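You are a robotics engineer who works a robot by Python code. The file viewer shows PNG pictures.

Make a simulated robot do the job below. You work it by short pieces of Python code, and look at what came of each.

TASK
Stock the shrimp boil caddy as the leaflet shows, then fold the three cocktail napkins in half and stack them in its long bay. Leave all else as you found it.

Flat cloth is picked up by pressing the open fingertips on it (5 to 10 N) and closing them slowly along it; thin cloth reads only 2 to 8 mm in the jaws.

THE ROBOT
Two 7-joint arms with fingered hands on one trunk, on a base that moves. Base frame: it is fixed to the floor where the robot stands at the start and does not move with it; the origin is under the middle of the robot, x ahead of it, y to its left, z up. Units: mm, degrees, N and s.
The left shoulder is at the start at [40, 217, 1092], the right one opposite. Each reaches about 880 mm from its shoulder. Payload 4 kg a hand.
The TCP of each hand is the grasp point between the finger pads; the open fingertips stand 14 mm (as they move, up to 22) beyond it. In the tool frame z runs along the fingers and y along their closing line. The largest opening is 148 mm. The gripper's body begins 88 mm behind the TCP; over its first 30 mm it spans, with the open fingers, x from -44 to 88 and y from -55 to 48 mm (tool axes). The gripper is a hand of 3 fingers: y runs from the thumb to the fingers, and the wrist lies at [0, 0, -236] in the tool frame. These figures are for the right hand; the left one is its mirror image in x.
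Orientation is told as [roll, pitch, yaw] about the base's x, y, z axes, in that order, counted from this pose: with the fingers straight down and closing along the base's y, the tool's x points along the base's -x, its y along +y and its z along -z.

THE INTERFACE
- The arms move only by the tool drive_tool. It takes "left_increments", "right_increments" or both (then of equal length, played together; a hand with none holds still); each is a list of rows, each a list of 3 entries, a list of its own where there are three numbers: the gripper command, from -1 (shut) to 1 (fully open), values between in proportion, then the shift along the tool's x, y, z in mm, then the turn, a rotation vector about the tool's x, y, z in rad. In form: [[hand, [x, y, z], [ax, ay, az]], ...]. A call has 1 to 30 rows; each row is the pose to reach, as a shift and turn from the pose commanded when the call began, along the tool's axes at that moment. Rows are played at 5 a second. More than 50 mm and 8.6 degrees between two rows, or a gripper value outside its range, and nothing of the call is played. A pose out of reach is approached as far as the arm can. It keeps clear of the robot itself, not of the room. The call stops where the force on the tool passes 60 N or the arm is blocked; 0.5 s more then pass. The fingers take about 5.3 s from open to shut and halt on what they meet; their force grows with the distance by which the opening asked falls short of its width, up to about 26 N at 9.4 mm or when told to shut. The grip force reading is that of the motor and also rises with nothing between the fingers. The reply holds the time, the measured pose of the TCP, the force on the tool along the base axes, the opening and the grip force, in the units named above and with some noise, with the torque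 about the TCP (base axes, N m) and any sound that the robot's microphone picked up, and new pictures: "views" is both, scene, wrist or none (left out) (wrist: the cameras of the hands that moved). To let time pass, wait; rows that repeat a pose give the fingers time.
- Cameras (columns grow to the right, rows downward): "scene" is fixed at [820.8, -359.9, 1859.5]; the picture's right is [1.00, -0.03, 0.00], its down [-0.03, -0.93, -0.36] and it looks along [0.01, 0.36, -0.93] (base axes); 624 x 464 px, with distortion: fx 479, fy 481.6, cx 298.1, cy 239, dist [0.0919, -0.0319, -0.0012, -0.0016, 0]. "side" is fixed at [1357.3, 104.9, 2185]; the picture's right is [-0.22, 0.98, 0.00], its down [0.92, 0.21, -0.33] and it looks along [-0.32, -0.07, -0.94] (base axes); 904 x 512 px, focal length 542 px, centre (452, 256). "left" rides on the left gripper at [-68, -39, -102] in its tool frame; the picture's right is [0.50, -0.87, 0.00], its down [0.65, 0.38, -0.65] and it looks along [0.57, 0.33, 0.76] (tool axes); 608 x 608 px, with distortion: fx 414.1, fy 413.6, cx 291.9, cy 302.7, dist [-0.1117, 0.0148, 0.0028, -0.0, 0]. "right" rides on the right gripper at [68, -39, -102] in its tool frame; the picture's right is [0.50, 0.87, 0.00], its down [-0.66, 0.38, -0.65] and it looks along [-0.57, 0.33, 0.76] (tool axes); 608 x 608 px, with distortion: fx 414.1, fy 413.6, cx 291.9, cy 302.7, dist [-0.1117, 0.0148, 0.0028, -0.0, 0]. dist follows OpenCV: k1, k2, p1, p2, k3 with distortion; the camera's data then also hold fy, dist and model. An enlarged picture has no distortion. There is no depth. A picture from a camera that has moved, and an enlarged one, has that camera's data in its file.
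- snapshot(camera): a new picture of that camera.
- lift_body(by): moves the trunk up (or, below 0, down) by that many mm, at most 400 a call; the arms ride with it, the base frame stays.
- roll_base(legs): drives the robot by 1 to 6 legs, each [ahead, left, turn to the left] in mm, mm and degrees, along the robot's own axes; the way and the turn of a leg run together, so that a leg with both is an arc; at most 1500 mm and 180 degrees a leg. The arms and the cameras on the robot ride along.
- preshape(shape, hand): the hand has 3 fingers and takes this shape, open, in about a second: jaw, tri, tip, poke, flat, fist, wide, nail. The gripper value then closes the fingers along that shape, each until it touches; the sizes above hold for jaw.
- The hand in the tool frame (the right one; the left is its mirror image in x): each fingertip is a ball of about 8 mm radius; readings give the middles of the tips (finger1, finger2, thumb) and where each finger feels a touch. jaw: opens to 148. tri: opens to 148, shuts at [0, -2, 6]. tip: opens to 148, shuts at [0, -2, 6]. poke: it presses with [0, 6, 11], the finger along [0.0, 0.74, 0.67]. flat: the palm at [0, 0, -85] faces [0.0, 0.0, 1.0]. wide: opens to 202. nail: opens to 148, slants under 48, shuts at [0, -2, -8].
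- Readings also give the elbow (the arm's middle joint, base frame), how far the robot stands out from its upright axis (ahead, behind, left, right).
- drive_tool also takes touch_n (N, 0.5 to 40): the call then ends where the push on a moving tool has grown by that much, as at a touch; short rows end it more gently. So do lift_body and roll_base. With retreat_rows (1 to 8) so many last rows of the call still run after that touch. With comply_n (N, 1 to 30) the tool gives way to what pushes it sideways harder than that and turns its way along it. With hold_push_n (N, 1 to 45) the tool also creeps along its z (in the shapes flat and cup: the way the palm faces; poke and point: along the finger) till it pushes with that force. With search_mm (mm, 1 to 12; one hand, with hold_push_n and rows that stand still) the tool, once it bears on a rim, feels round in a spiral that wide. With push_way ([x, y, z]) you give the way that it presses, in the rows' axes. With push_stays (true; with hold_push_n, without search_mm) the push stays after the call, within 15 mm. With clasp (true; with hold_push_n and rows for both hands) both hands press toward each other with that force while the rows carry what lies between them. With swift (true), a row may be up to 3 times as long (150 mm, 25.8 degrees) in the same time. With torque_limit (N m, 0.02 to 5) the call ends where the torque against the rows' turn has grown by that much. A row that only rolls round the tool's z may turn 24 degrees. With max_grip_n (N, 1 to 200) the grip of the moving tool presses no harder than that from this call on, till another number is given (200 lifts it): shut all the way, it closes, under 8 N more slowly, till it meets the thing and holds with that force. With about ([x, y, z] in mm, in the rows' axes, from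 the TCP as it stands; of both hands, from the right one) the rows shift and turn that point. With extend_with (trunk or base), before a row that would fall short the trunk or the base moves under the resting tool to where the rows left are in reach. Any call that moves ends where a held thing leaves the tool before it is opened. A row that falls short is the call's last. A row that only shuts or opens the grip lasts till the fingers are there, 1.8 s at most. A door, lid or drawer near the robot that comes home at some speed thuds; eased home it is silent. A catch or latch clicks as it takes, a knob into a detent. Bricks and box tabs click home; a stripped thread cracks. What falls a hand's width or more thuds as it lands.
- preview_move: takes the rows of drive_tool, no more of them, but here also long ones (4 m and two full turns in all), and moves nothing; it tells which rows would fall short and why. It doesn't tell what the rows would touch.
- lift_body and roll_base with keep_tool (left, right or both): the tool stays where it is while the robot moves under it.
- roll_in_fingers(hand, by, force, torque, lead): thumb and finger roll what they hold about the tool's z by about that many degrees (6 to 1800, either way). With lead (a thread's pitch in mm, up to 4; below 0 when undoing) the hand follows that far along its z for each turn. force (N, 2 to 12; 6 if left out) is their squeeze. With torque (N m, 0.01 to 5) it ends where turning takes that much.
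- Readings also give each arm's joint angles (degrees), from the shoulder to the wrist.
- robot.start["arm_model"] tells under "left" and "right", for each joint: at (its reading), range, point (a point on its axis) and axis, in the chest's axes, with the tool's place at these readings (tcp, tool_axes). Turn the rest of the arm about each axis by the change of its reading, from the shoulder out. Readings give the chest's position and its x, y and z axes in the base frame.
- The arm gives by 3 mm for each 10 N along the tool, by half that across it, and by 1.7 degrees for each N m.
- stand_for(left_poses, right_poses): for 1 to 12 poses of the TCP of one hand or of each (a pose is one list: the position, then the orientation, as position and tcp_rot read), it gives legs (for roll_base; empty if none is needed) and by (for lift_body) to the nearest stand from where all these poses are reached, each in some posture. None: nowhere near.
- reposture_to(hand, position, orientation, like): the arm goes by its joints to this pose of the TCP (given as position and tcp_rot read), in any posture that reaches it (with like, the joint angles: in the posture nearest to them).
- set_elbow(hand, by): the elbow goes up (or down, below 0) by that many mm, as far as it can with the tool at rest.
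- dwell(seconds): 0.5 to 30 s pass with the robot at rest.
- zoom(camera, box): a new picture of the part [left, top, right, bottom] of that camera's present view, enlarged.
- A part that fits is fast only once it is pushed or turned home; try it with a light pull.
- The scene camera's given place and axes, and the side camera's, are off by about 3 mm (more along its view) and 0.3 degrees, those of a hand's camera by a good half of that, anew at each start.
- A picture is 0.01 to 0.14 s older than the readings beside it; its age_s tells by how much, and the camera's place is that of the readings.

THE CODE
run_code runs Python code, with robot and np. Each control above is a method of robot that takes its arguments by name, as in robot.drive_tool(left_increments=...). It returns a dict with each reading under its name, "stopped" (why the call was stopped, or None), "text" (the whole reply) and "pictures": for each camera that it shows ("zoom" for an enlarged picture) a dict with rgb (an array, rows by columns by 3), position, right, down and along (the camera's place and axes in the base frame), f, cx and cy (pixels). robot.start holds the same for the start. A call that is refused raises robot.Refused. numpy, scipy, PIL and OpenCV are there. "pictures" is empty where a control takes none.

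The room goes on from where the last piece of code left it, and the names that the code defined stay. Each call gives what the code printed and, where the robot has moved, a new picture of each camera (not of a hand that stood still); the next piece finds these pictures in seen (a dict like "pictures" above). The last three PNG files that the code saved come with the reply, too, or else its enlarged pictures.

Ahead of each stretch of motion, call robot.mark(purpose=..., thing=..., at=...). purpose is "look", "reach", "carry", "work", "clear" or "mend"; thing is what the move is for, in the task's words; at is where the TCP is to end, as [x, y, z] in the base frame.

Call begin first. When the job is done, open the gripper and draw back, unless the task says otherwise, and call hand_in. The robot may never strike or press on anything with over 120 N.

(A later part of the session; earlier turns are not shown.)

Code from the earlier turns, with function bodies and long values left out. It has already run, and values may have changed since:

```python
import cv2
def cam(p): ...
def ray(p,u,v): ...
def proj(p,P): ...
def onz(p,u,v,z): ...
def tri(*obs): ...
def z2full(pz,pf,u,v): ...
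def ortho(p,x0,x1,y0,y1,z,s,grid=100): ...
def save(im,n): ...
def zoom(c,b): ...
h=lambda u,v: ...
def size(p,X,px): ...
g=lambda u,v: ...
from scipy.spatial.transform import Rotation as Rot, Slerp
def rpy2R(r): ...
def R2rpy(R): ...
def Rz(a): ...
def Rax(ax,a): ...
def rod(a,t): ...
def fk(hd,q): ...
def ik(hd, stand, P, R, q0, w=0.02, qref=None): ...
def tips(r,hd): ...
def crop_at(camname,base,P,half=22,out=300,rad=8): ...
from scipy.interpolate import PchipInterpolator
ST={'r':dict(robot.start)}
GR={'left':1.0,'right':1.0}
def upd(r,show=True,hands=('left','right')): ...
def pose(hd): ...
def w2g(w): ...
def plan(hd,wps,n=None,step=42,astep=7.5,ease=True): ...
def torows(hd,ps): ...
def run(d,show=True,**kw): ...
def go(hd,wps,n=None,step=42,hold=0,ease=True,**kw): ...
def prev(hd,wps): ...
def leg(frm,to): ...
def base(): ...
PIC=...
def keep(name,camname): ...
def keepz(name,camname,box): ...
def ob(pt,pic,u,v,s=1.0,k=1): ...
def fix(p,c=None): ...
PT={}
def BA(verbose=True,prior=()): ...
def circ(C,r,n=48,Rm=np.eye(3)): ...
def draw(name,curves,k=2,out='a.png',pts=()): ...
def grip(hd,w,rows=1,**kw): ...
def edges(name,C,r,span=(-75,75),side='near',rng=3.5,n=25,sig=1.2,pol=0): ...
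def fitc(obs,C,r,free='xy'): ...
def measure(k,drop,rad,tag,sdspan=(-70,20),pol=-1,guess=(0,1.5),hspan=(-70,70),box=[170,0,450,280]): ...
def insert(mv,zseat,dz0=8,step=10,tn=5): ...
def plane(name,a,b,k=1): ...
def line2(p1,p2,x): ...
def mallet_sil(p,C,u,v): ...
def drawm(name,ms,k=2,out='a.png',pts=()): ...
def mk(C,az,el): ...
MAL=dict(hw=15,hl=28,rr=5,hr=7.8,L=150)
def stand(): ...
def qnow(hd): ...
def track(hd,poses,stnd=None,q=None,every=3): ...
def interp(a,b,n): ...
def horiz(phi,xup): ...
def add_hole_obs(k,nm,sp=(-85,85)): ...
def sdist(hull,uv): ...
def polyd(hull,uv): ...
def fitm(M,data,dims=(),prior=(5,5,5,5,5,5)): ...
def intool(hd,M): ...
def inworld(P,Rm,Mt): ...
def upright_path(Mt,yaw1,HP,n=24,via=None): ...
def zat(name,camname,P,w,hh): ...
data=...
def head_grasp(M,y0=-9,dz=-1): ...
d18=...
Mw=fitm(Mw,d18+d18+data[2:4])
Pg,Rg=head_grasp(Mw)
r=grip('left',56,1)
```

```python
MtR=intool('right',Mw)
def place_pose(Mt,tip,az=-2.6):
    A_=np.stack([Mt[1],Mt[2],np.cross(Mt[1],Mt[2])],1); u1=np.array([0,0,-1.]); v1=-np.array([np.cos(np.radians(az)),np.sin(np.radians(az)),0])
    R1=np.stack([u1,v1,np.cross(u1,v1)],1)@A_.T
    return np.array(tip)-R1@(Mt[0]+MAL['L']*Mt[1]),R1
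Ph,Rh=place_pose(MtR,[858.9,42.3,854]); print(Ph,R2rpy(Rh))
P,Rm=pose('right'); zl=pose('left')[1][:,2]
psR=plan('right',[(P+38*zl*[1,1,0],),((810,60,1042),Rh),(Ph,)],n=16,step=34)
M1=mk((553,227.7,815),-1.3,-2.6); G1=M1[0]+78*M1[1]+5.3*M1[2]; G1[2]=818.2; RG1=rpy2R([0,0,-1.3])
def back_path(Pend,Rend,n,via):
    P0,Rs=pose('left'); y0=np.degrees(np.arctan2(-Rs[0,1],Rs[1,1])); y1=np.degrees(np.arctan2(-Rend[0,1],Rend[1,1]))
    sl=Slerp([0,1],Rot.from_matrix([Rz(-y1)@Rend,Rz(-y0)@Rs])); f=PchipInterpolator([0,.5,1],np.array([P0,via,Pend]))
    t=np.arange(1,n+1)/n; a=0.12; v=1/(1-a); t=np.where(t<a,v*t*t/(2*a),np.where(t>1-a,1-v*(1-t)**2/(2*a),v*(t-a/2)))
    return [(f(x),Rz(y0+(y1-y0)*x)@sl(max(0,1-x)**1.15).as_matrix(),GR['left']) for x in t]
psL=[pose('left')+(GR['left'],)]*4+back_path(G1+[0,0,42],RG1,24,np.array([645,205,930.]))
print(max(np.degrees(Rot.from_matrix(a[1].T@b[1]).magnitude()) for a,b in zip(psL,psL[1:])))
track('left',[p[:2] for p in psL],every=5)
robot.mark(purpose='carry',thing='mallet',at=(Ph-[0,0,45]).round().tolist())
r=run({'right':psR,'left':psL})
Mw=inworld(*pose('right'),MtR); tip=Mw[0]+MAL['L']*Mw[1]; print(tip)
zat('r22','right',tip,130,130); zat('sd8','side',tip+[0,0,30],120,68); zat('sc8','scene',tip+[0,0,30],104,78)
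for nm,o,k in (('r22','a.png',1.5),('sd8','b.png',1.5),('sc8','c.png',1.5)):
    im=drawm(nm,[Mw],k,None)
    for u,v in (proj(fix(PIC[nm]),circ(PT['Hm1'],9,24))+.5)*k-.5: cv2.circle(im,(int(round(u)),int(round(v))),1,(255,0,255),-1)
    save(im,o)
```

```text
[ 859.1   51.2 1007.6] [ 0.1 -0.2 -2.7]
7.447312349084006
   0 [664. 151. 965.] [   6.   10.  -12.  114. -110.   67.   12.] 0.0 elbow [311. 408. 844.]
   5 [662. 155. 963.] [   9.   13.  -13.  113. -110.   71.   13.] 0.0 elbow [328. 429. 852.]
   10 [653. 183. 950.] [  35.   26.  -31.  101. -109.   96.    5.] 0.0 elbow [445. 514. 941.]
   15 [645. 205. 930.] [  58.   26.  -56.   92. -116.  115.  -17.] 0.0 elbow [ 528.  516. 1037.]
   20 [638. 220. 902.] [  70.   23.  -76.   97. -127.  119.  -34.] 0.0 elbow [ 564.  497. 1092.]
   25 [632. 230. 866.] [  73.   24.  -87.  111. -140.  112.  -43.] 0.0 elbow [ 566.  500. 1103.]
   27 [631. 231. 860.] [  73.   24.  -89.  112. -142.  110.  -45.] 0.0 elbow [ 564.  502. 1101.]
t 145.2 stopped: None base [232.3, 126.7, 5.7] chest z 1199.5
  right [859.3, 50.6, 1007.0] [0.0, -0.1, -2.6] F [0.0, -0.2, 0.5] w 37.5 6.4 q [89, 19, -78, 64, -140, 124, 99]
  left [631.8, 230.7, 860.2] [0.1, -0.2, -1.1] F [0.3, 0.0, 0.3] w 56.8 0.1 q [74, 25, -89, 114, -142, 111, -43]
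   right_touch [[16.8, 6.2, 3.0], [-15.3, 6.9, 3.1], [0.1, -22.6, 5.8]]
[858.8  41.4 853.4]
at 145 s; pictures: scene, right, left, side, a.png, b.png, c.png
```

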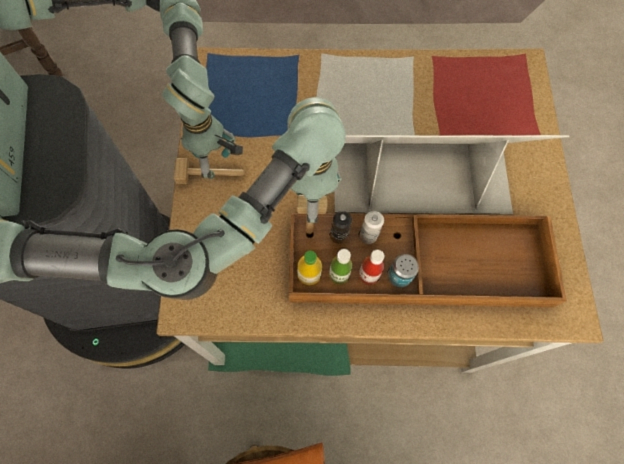

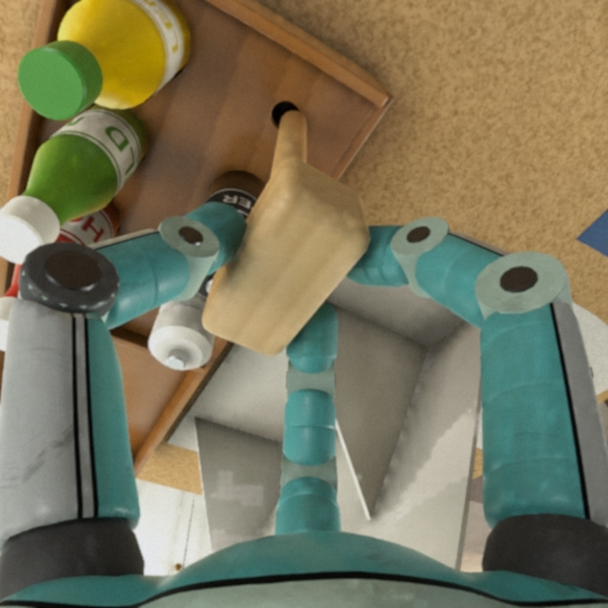

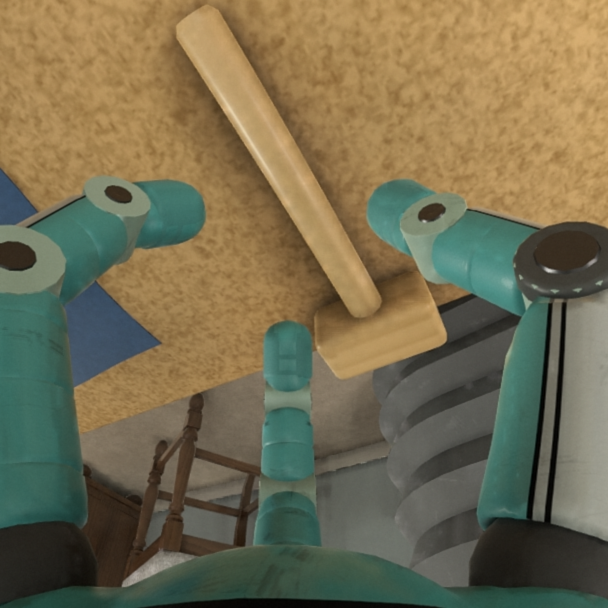

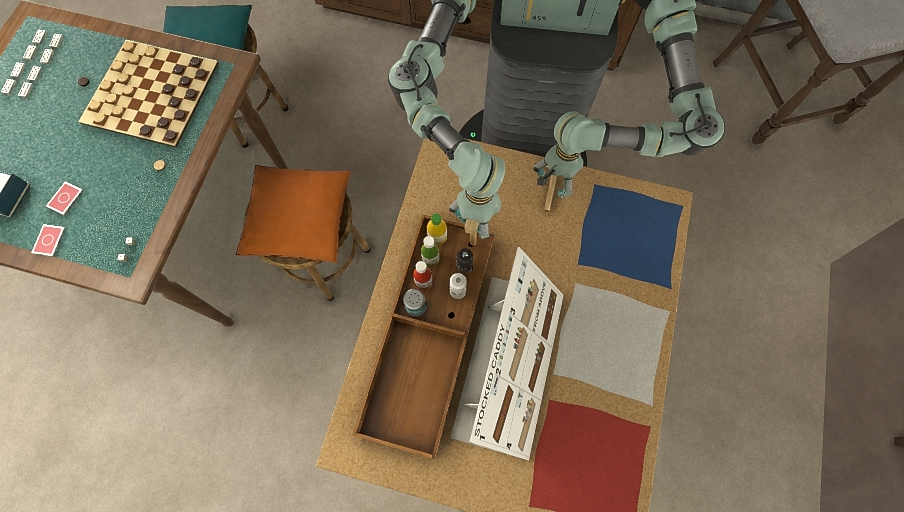

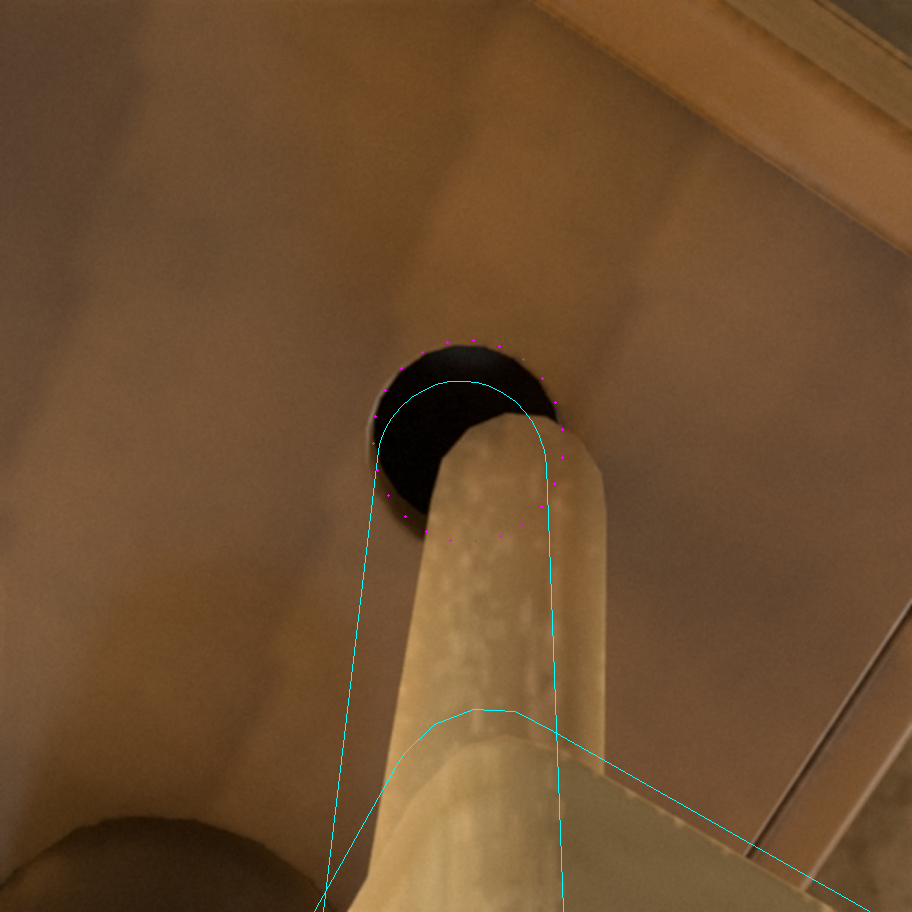

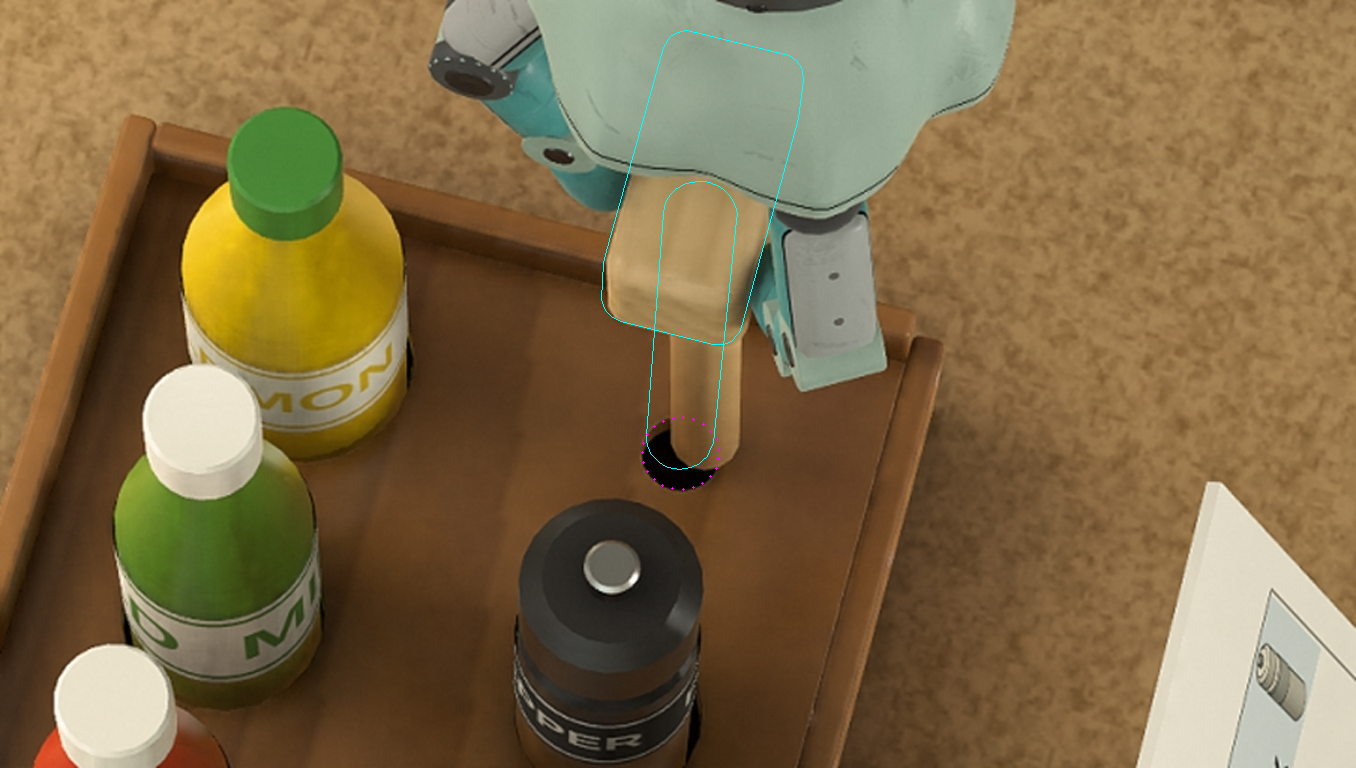

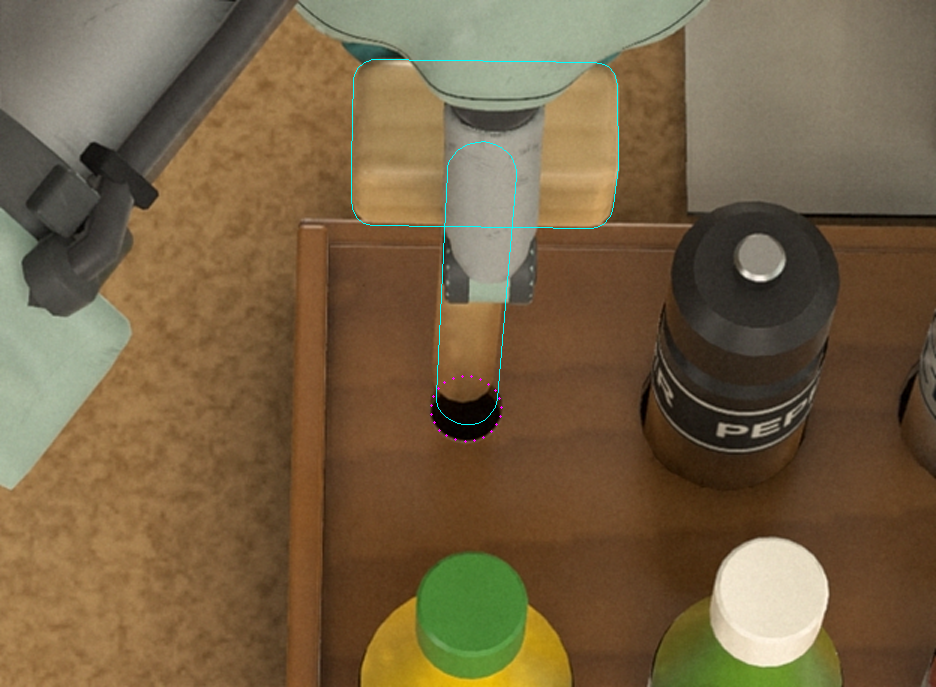

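```python
data=[('r22',1.5,1,[(433,497),(398,700),(606,530),(604,750),(520,412),(470,427),(575,437)]),
('sd8',1.5,1,[(671,350),(671,430),(742,355),(739,435),(706,470)]),
('sd8',1.5,0,[(622,215),(606,285),(670,333),(760,255)]),
('sc8',1.5,1,[(437,315),(433,370),(500,315),(497,370),(463,402)]),
('sc8',1.5,0,[(352,140),(617,130),(400,60),(400,224),(570,226)])]
Mw=fitm(Mw,data); MtR=intool('right',Mw); print(MtR[0],MtR[1]*100)
hw=fitc([('r22',edges('r22',PT['Hm1'],9,(-85,30),pol=1,rng=1.5))],PT['Hm1'],9); print(hw,PT['Hm1'])
Ph,Rh=place_pose(MtR,[858.9,41.8,848]); print(Ph,R2rpy(Rh))
r=go('right',[(Ph,Rh)],n=4,hold=1)
def tipview(k,tag):
    Mw=inworld(*pose('right'),MtR); tip=Mw[0]+MAL['L']*Mw[1]; print('tip',tip)
    zat(tag+'r','right',tip,100,100); zat(tag+'d','side',tip,100,57); zat(tag+'c','scene',tip,80,60); ims=[]
    for nm,kk in ((tag+'r',1),(tag+'d',2),(tag+'c',2)):
        im=drawm(nm,[Mw],kk,None)
        for u,v in (proj(fix(PIC[nm]),circ(PT['H'+k],9,24))+.5)*kk-.5: cv2.circle(im,(int(round(u)),int(round(v))),1,(255,0,255),-1)
        u,v=np.int32((proj(fix(PIC[nm]),tip)[0]+.5)*kk); l,t=max(0,u-200),max(0,v-200); print(nm,'k',kk,'crop origin',l,t); ims.append(im[t:t+400,l:l+400])
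    save(np.hstack([cv2.copyMakeBorder(i,0,400-i.shape[0],0,400-i.shape[1],0) for i in ims]),'a.png')
tipview('m1','t1')
```

```text
C [ 859.    42.1 1002.9] u [-0.0026  0.0351 -0.9994] v [-0.9995  0.0315  0.0037] tip [858.6  47.4 853.7] {'hw': 15.1, 'hl': 29.1, 'rr': 5.0, 'hr': 7.8, 'L': 149.3} res 0.81
[-0.1 -8.5  4.1] [ 0.6  3.5 99.9]
(array([859.3,  42. , 843.4]), 9, 0.03) [858.9  42.  843.4]
[ 859.3   50.4 1001.1] [-2.  -0.3 -3.4]
t 146.3 stopped: None base [232.3, 126.7, 5.7] chest z 1199.5
  right [859.1, 50.3, 1002.1] [-1.8, -0.4, -3.6] F [0.1, -0.6, 0.8] w 37.5 6.9 q [89, 18, -79, 64, -141, 125, 100]
   right_touch [[15.7, 7.6, 3.1], [-15.2, 7.2, 2.6], [-0.5, -22.1, 5.5]]
tip [858.8  42.2 849. ]
t1r k 1 crop origin 106 112
t1d k 2 crop origin 711 328
t1c k 2 crop origin 435 263
at 146 s; pictures: scene, right, side, a.png
```

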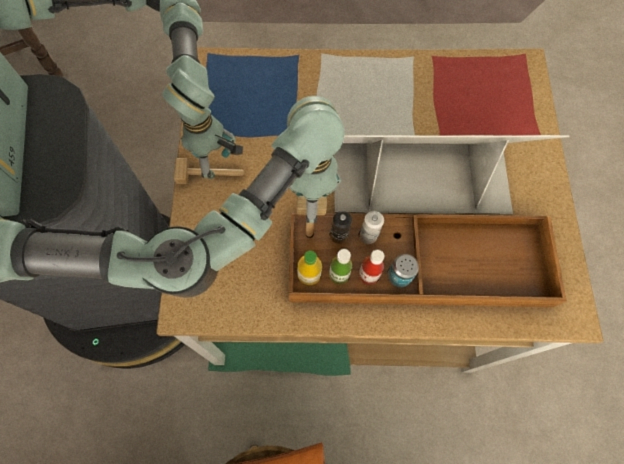

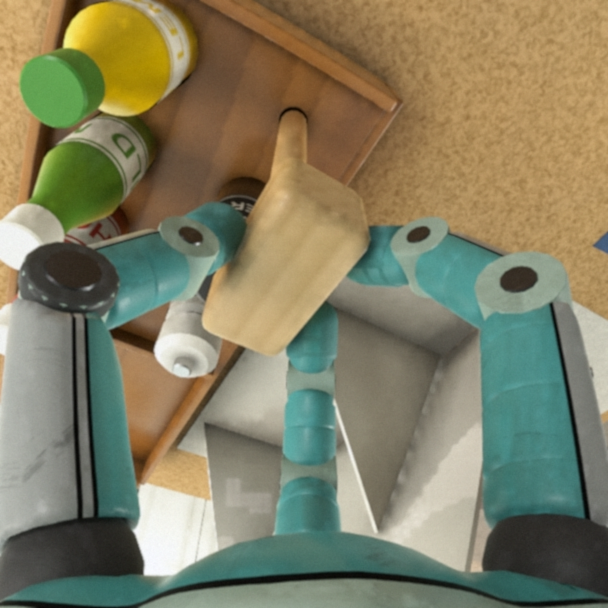

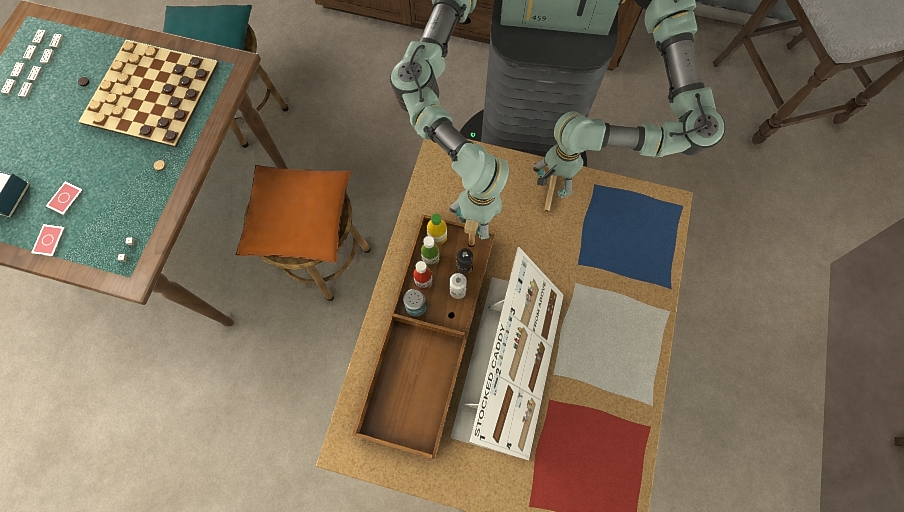

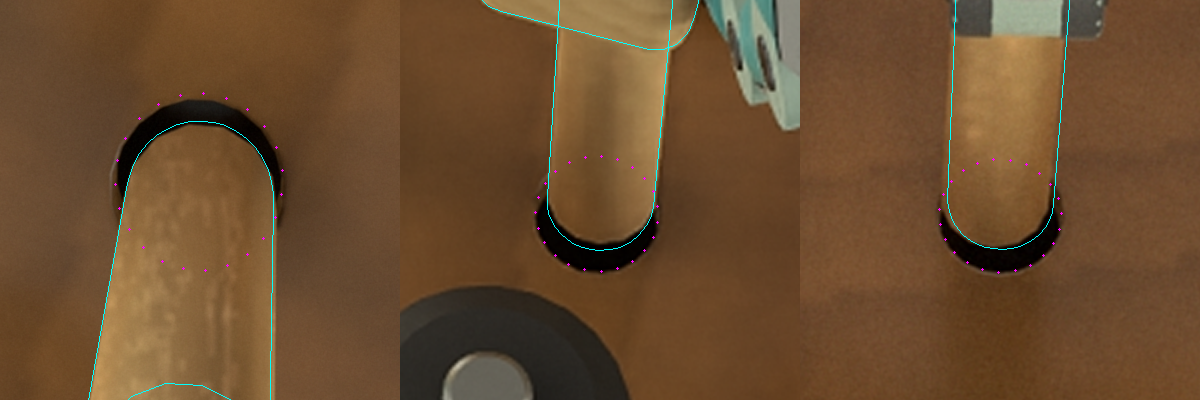

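```python
P,Rm=pose('right')
r=go('right',[((P[0]+.1,P[1]-.3,955),)],step=8,ease=False,touch_n=3.5); print(r['right_fingertips'])
Mw=inworld(*pose('right'),MtR); print('tip',Mw[0]+MAL['L']*Mw[1])
keepz('l8','left',[100,0,500,400]); drawm('l8',[M1],2,'a.png',pts=list(tips(ST['r'],'left')));
zat('sd9','side',Mw[0]+60*Mw[1],120,68); drawm('sd9',[Mw],1,'b.png');
```

```text
t 148.9 stopped: stopped in row 6 (right hand): the force on the tool changed by as much as was asked; the commanded pose now lies on the row's line, as far along as the tool got base [232.3, 126.7, 5.7] chest z 1199.5
  right [859.0, 51.0, 963.7] [-1.8, -0.4, -3.5] F [0.3, -0.8, -0.5] w 37.5 7.5 q [85, 18, -78, 64, -142, 121, 102]
   right_touch [[16.7, 7.1, 4.3], [-14.0, 6.9, 2.7], [0.4, -23.0, 5.5]]
[[16.0, 13.9, 4.1], [-15.2, 12.6, 3.0], [0.2, -28.4, 6.7]]
tip [858.7  42.9 810.6]
at 149 s; pictures: scene, right, side, a.png, b.png
```

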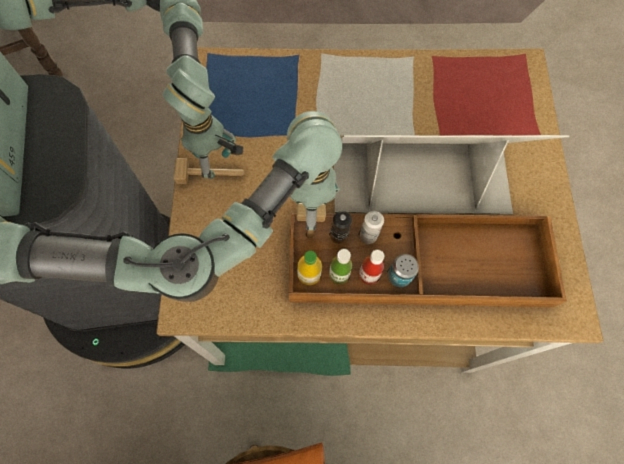

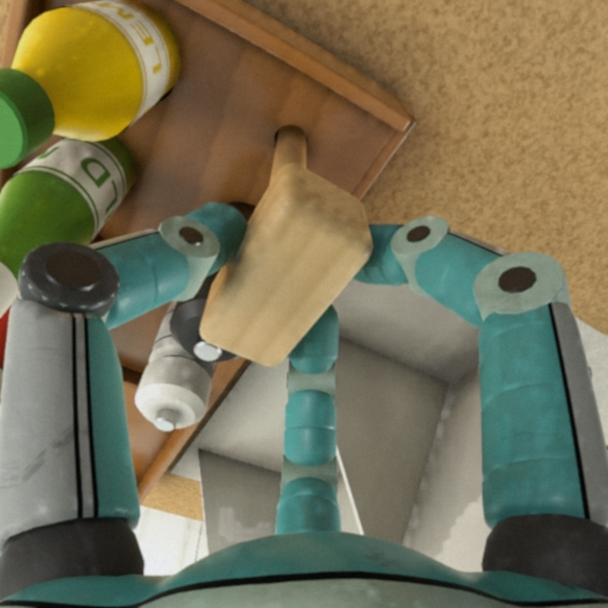

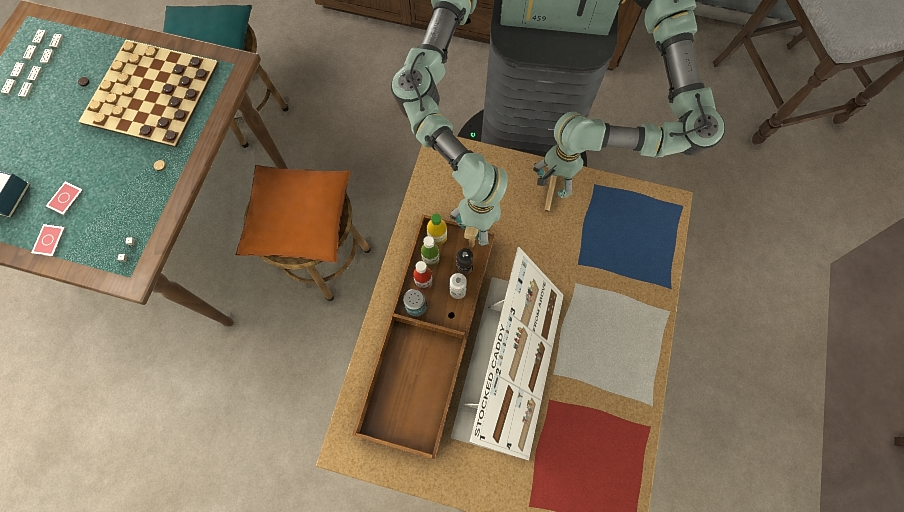

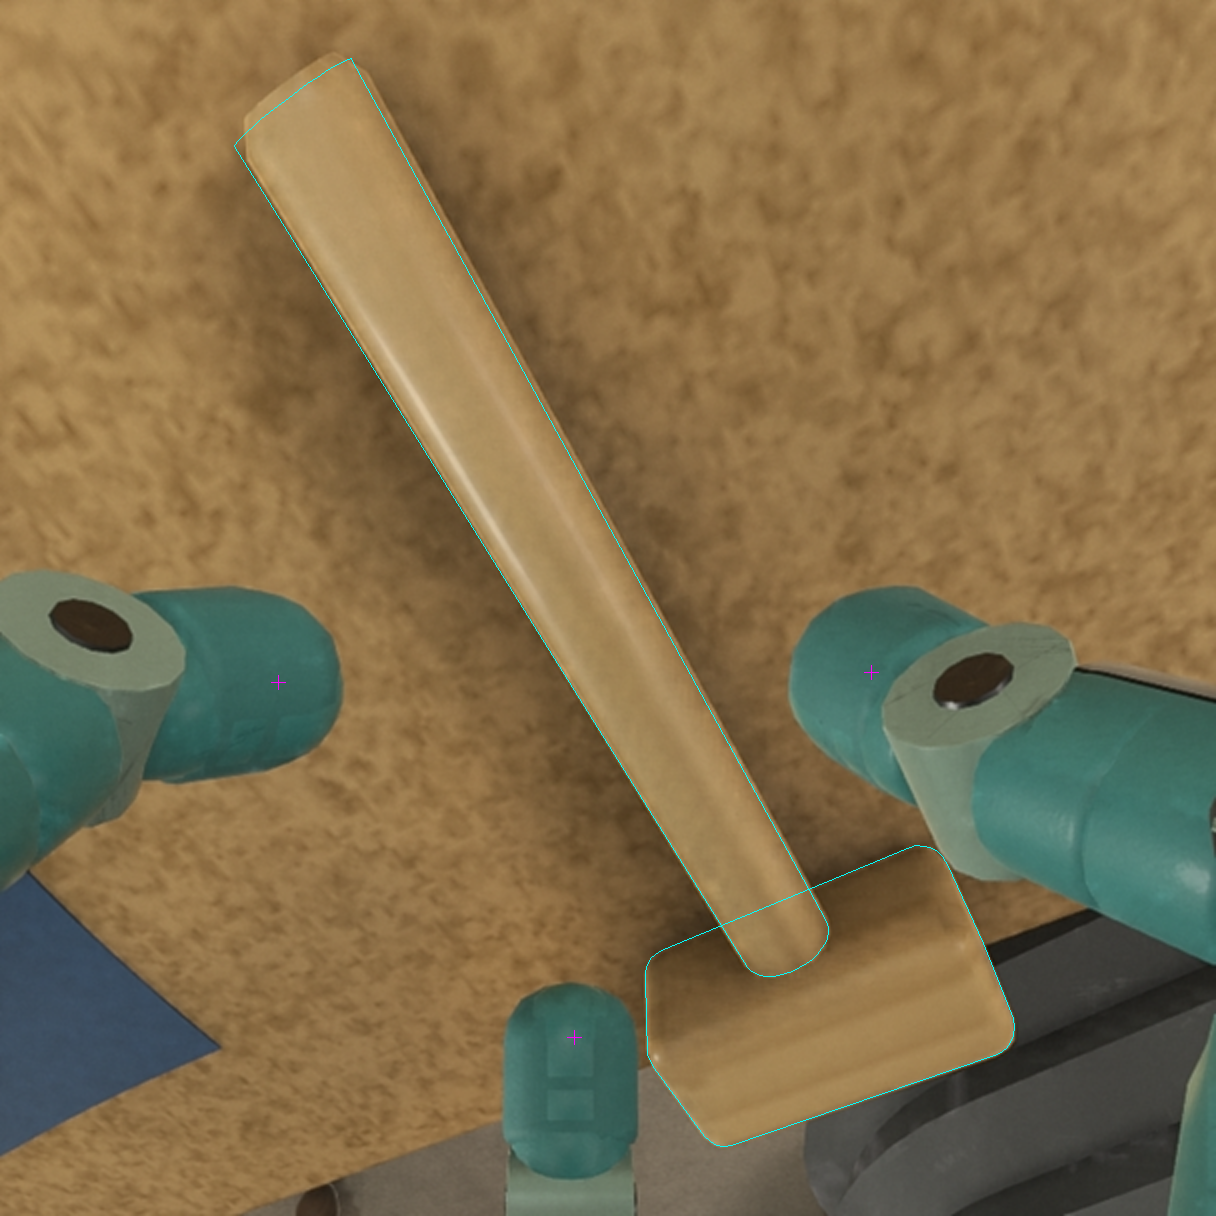

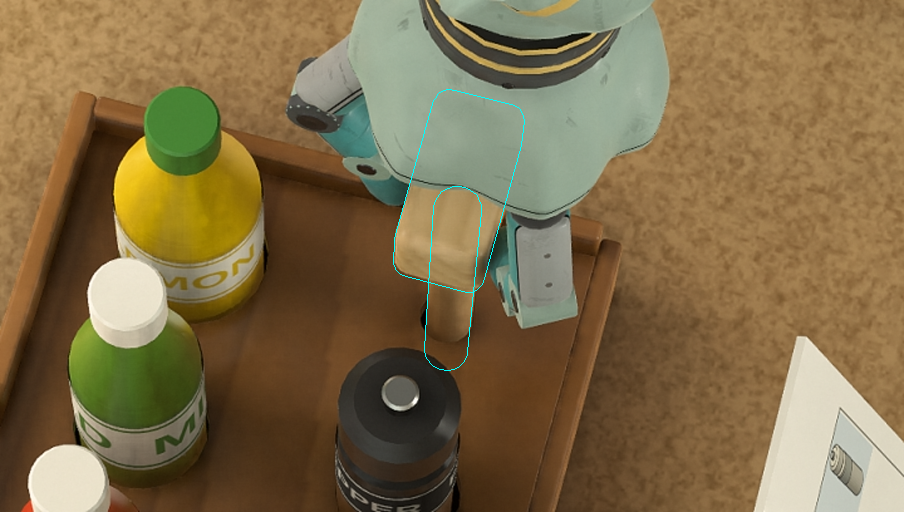

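```python
robot.mark(purpose='clear',thing='mallet',at=[770,40,1095])
grip('right',64)
P,Rm=pose('right')
psR=plan('right',[(P+[0,0,45],),((770,40,1095),rpy2R([0,0,20]))],n=9,step=36)
G1[2]=818.3
psL=plan('left',[(G1+[0,-.3,14],RG1,50),(G1+[0,-.3,0],None,46)],n=9,step=14)
robot.mark(purpose='reach',thing='second mallet',at=G1.round().tolist())
r=run({'right':psR,'left':psL})
print(intool('left',(M1[0]+78*M1[1],M1[1],M1[2])))
r=grip('left',19,2)
keep('l9','left'); drawm('l9',[M1],1.5,'a.png',pts=list(tips(ST['r'],'left')));
```

```text
t 150.2 stopped: None base [232.3, 126.7, 5.7] chest z 1199.5
  right [858.8, 50.9, 964.4] [-1.8, -0.5, -3.6] F [0.3, -0.4, -0.1] w 62.6 0.1 q [85, 18, -78, 64, -142, 121, 102]
  tips [[34.3, 20.4, 5.6], [-33.8, 20.0, 6.3], [-0.6, -40.2, 5.6]]
t 152.6 stopped: None base [232.3, 126.7, 5.7] chest z 1199.5
  right [770.1, 39.2, 1094.8] [-0.1, 0.4, 20.2] F [1.2, -0.5, 0.1] w 62.8 0.0 q [99, 28, -80, 88, -131, 132, 89]
  left [631.4, 230.8, 818.1] [0.1, -0.2, -1.1] F [-0.1, 0.1, 0.2] w 45.5 0.0 q [69, 24, -91, 111, -145, 106, -43]
(array([ 0.4, -4.9,  6.6]), array([-1., -0.,  0.]), array([-0.,  1.,  0.]))
t 154.3 stopped: None base [232.3, 126.7, 5.7] chest z 1199.5
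  left [631.1, 230.7, 818.9] [0.1, -0.2, -1.1] F [-0.4, 0.4, 2.5] w 20.0 5.7 q [69, 24, -91, 111, -145, 107, -43]
   left_touch [[-3.3, 3.1, 3.9], [4.2, 4.0, 4.0], [0.1, -14.3, 7.1]]
  tips [[-7.1, 7.1, 1.8], [5.9, 6.7, 1.8], [-0.2, -19.6, 5.8]]
at 154 s; pictures: scene, right, left, side, a.png
```

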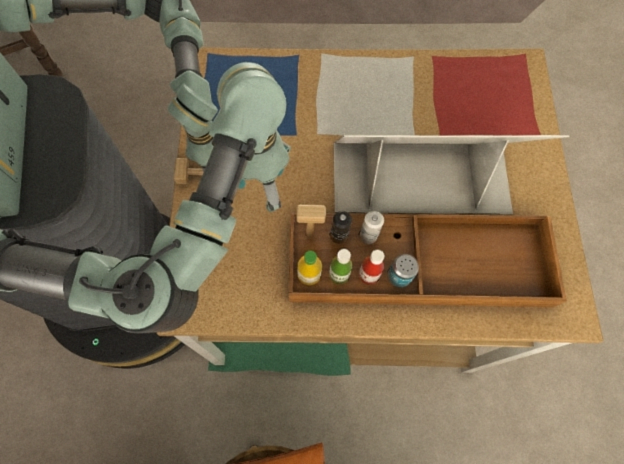

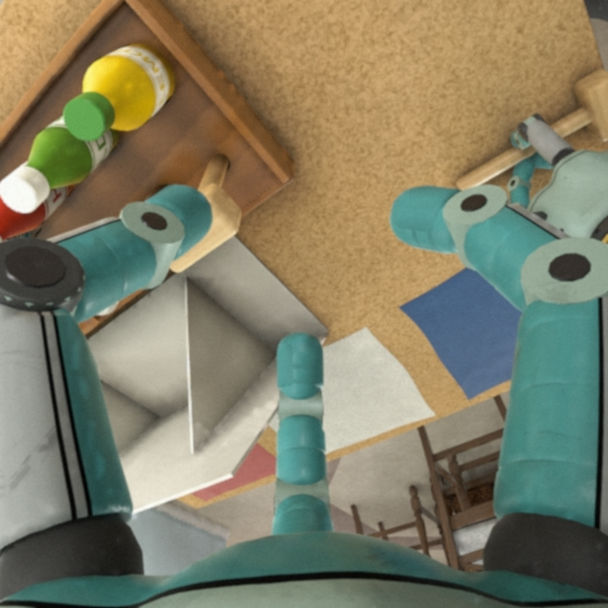

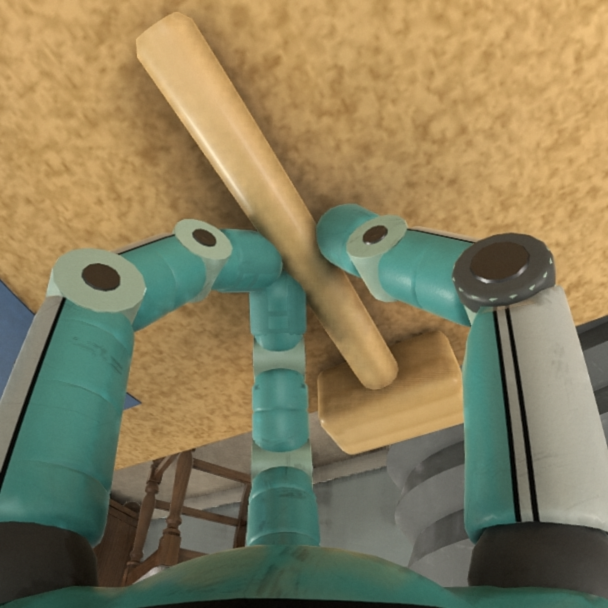

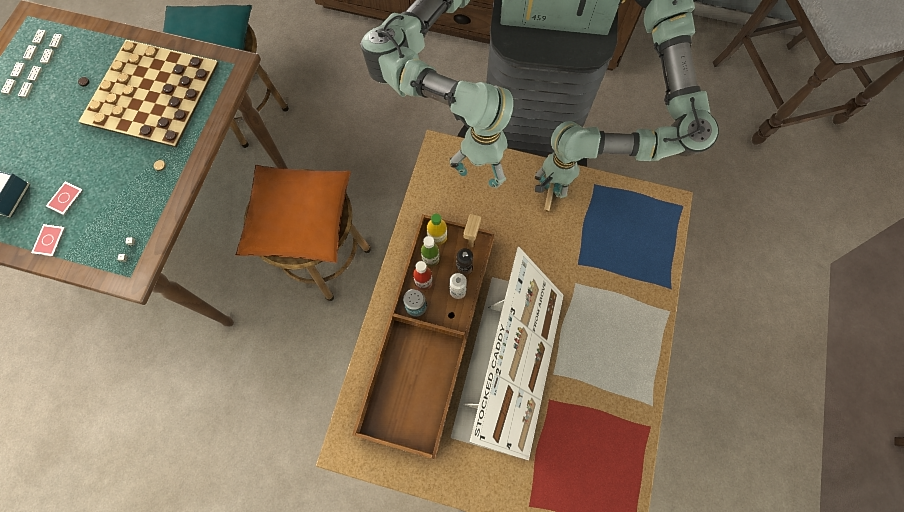

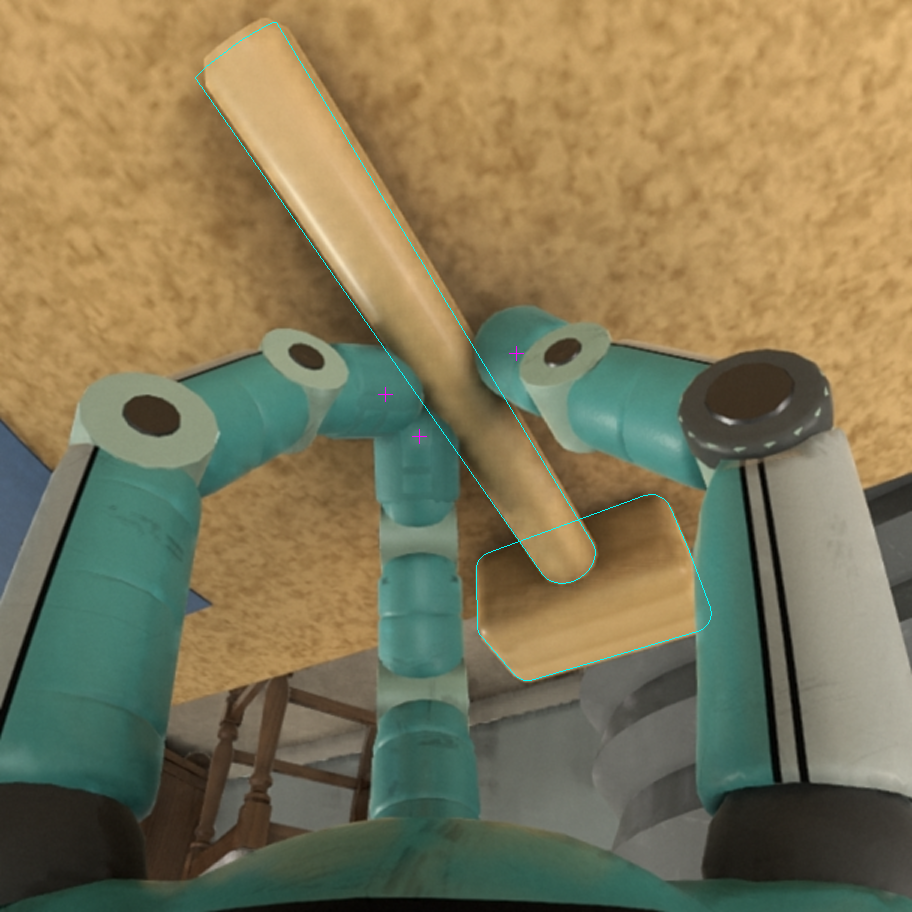

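```python
r=grip('left',16,1)
if r['left_grip_width']>17:
    robot.mark(purpose='carry',thing='second mallet',at=[660,160,965])
    P,Rm=pose('left')
    r=go('left',[(P+[1,0,10],),(P+[8,0,32],)],step=9); print(r['left_fingertips'])
    if r['left_grip_width']>17 and r['left_gripper_force']>5:
        Mt=intool('left',(np.array([0,0,0.]),)*3); Mt=(np.array([77.5,-5,15.]),np.array([-.996,0,-.088]),np.array([-.005,.998,.06]))
        Mt=(Mt[0],Mt[1]/np.linalg.norm(Mt[1]),(lambda v,u:(v-u*(u@v))/np.linalg.norm(v-u*(u@v)))(Mt[2],Mt[1]/np.linalg.norm(Mt[1])))
        ps=upright_path(Mt,116,np.array([660,160,965.]),n=26,via=np.array([648,220,895.]))
        r=run({'left':ps}); print(r['left_fingertips'],r['left_elbow'])
Mw=inworld(*pose('left'),Mt); print(Mw[0])
keep('l10','left'); zat('sd10','side',Mw[0]+60*Mw[1],150,86); zat('r23','right',Mw[0]+60*Mw[1],300,300)
drawm('l10',[Mw],2,'a.png');drawm('sd10',[Mw],1.5,'b.png');drawm('r23',[Mw],1.5,'c.png');
```

```text
t 154.9 stopped: None base [232.3, 126.7, 5.7] chest z 1199.5
  left [631.1, 230.7, 818.8] [0.1, -0.2, -1.1] F [-0.4, 0.3, 1.8] w 20.9 13.0 q [69, 24, -91, 111, -145, 107, -43]
   left_touch [[-3.9, 2.9, 4.7], [3.9, 4.1, 4.4], [-0.1, -14.7, 5.7]]
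  tips [[-7.1, 7.1, 1.8], [5.9, 6.7, 1.8], [-0.3, -19.1, 4.8]]
t 156.6 stopped: None base [232.3, 126.7, 5.7] chest z 1199.5
  left [638.6, 230.4, 850.5] [0.1, -0.2, -1.1] F [-0.2, 0.4, -0.9] w 18.2 8.1 q [73, 24, -90, 112, -142, 109, -44]
   left_touch [[-4.3, 4.2, 5.1], [3.7, 3.2, 7.0], [0.6, -13.1, 7.6]]
[[-6.7, 6.8, 3.5], [5.2, 7.1, 2.6], [0.0, -18.8, 6.5]]
t 157.8 stopped: stopped in row 5 (left hand): the held thing left the tool; the commanded pose is now the measured one base [232.3, 126.7, 5.7] chest z 1199.5
  left [642.4, 229.0, 864.6] [0.2, 4.9, 11.4] F [0.0, 0.6, -0.1] w 15.2 0.2 q [73, 24, -86, 108, -138, 112, -38]
[[-13.2, 7.0, 5.6], [12.7, 7.7, 6.0], [0.0, -15.7, 6.4]] [568.0, 497.0, 1102.0]
[566.4 208.6 856.3]
at 158 s; pictures: scene, left, side, a.png, b.png, c.png
```

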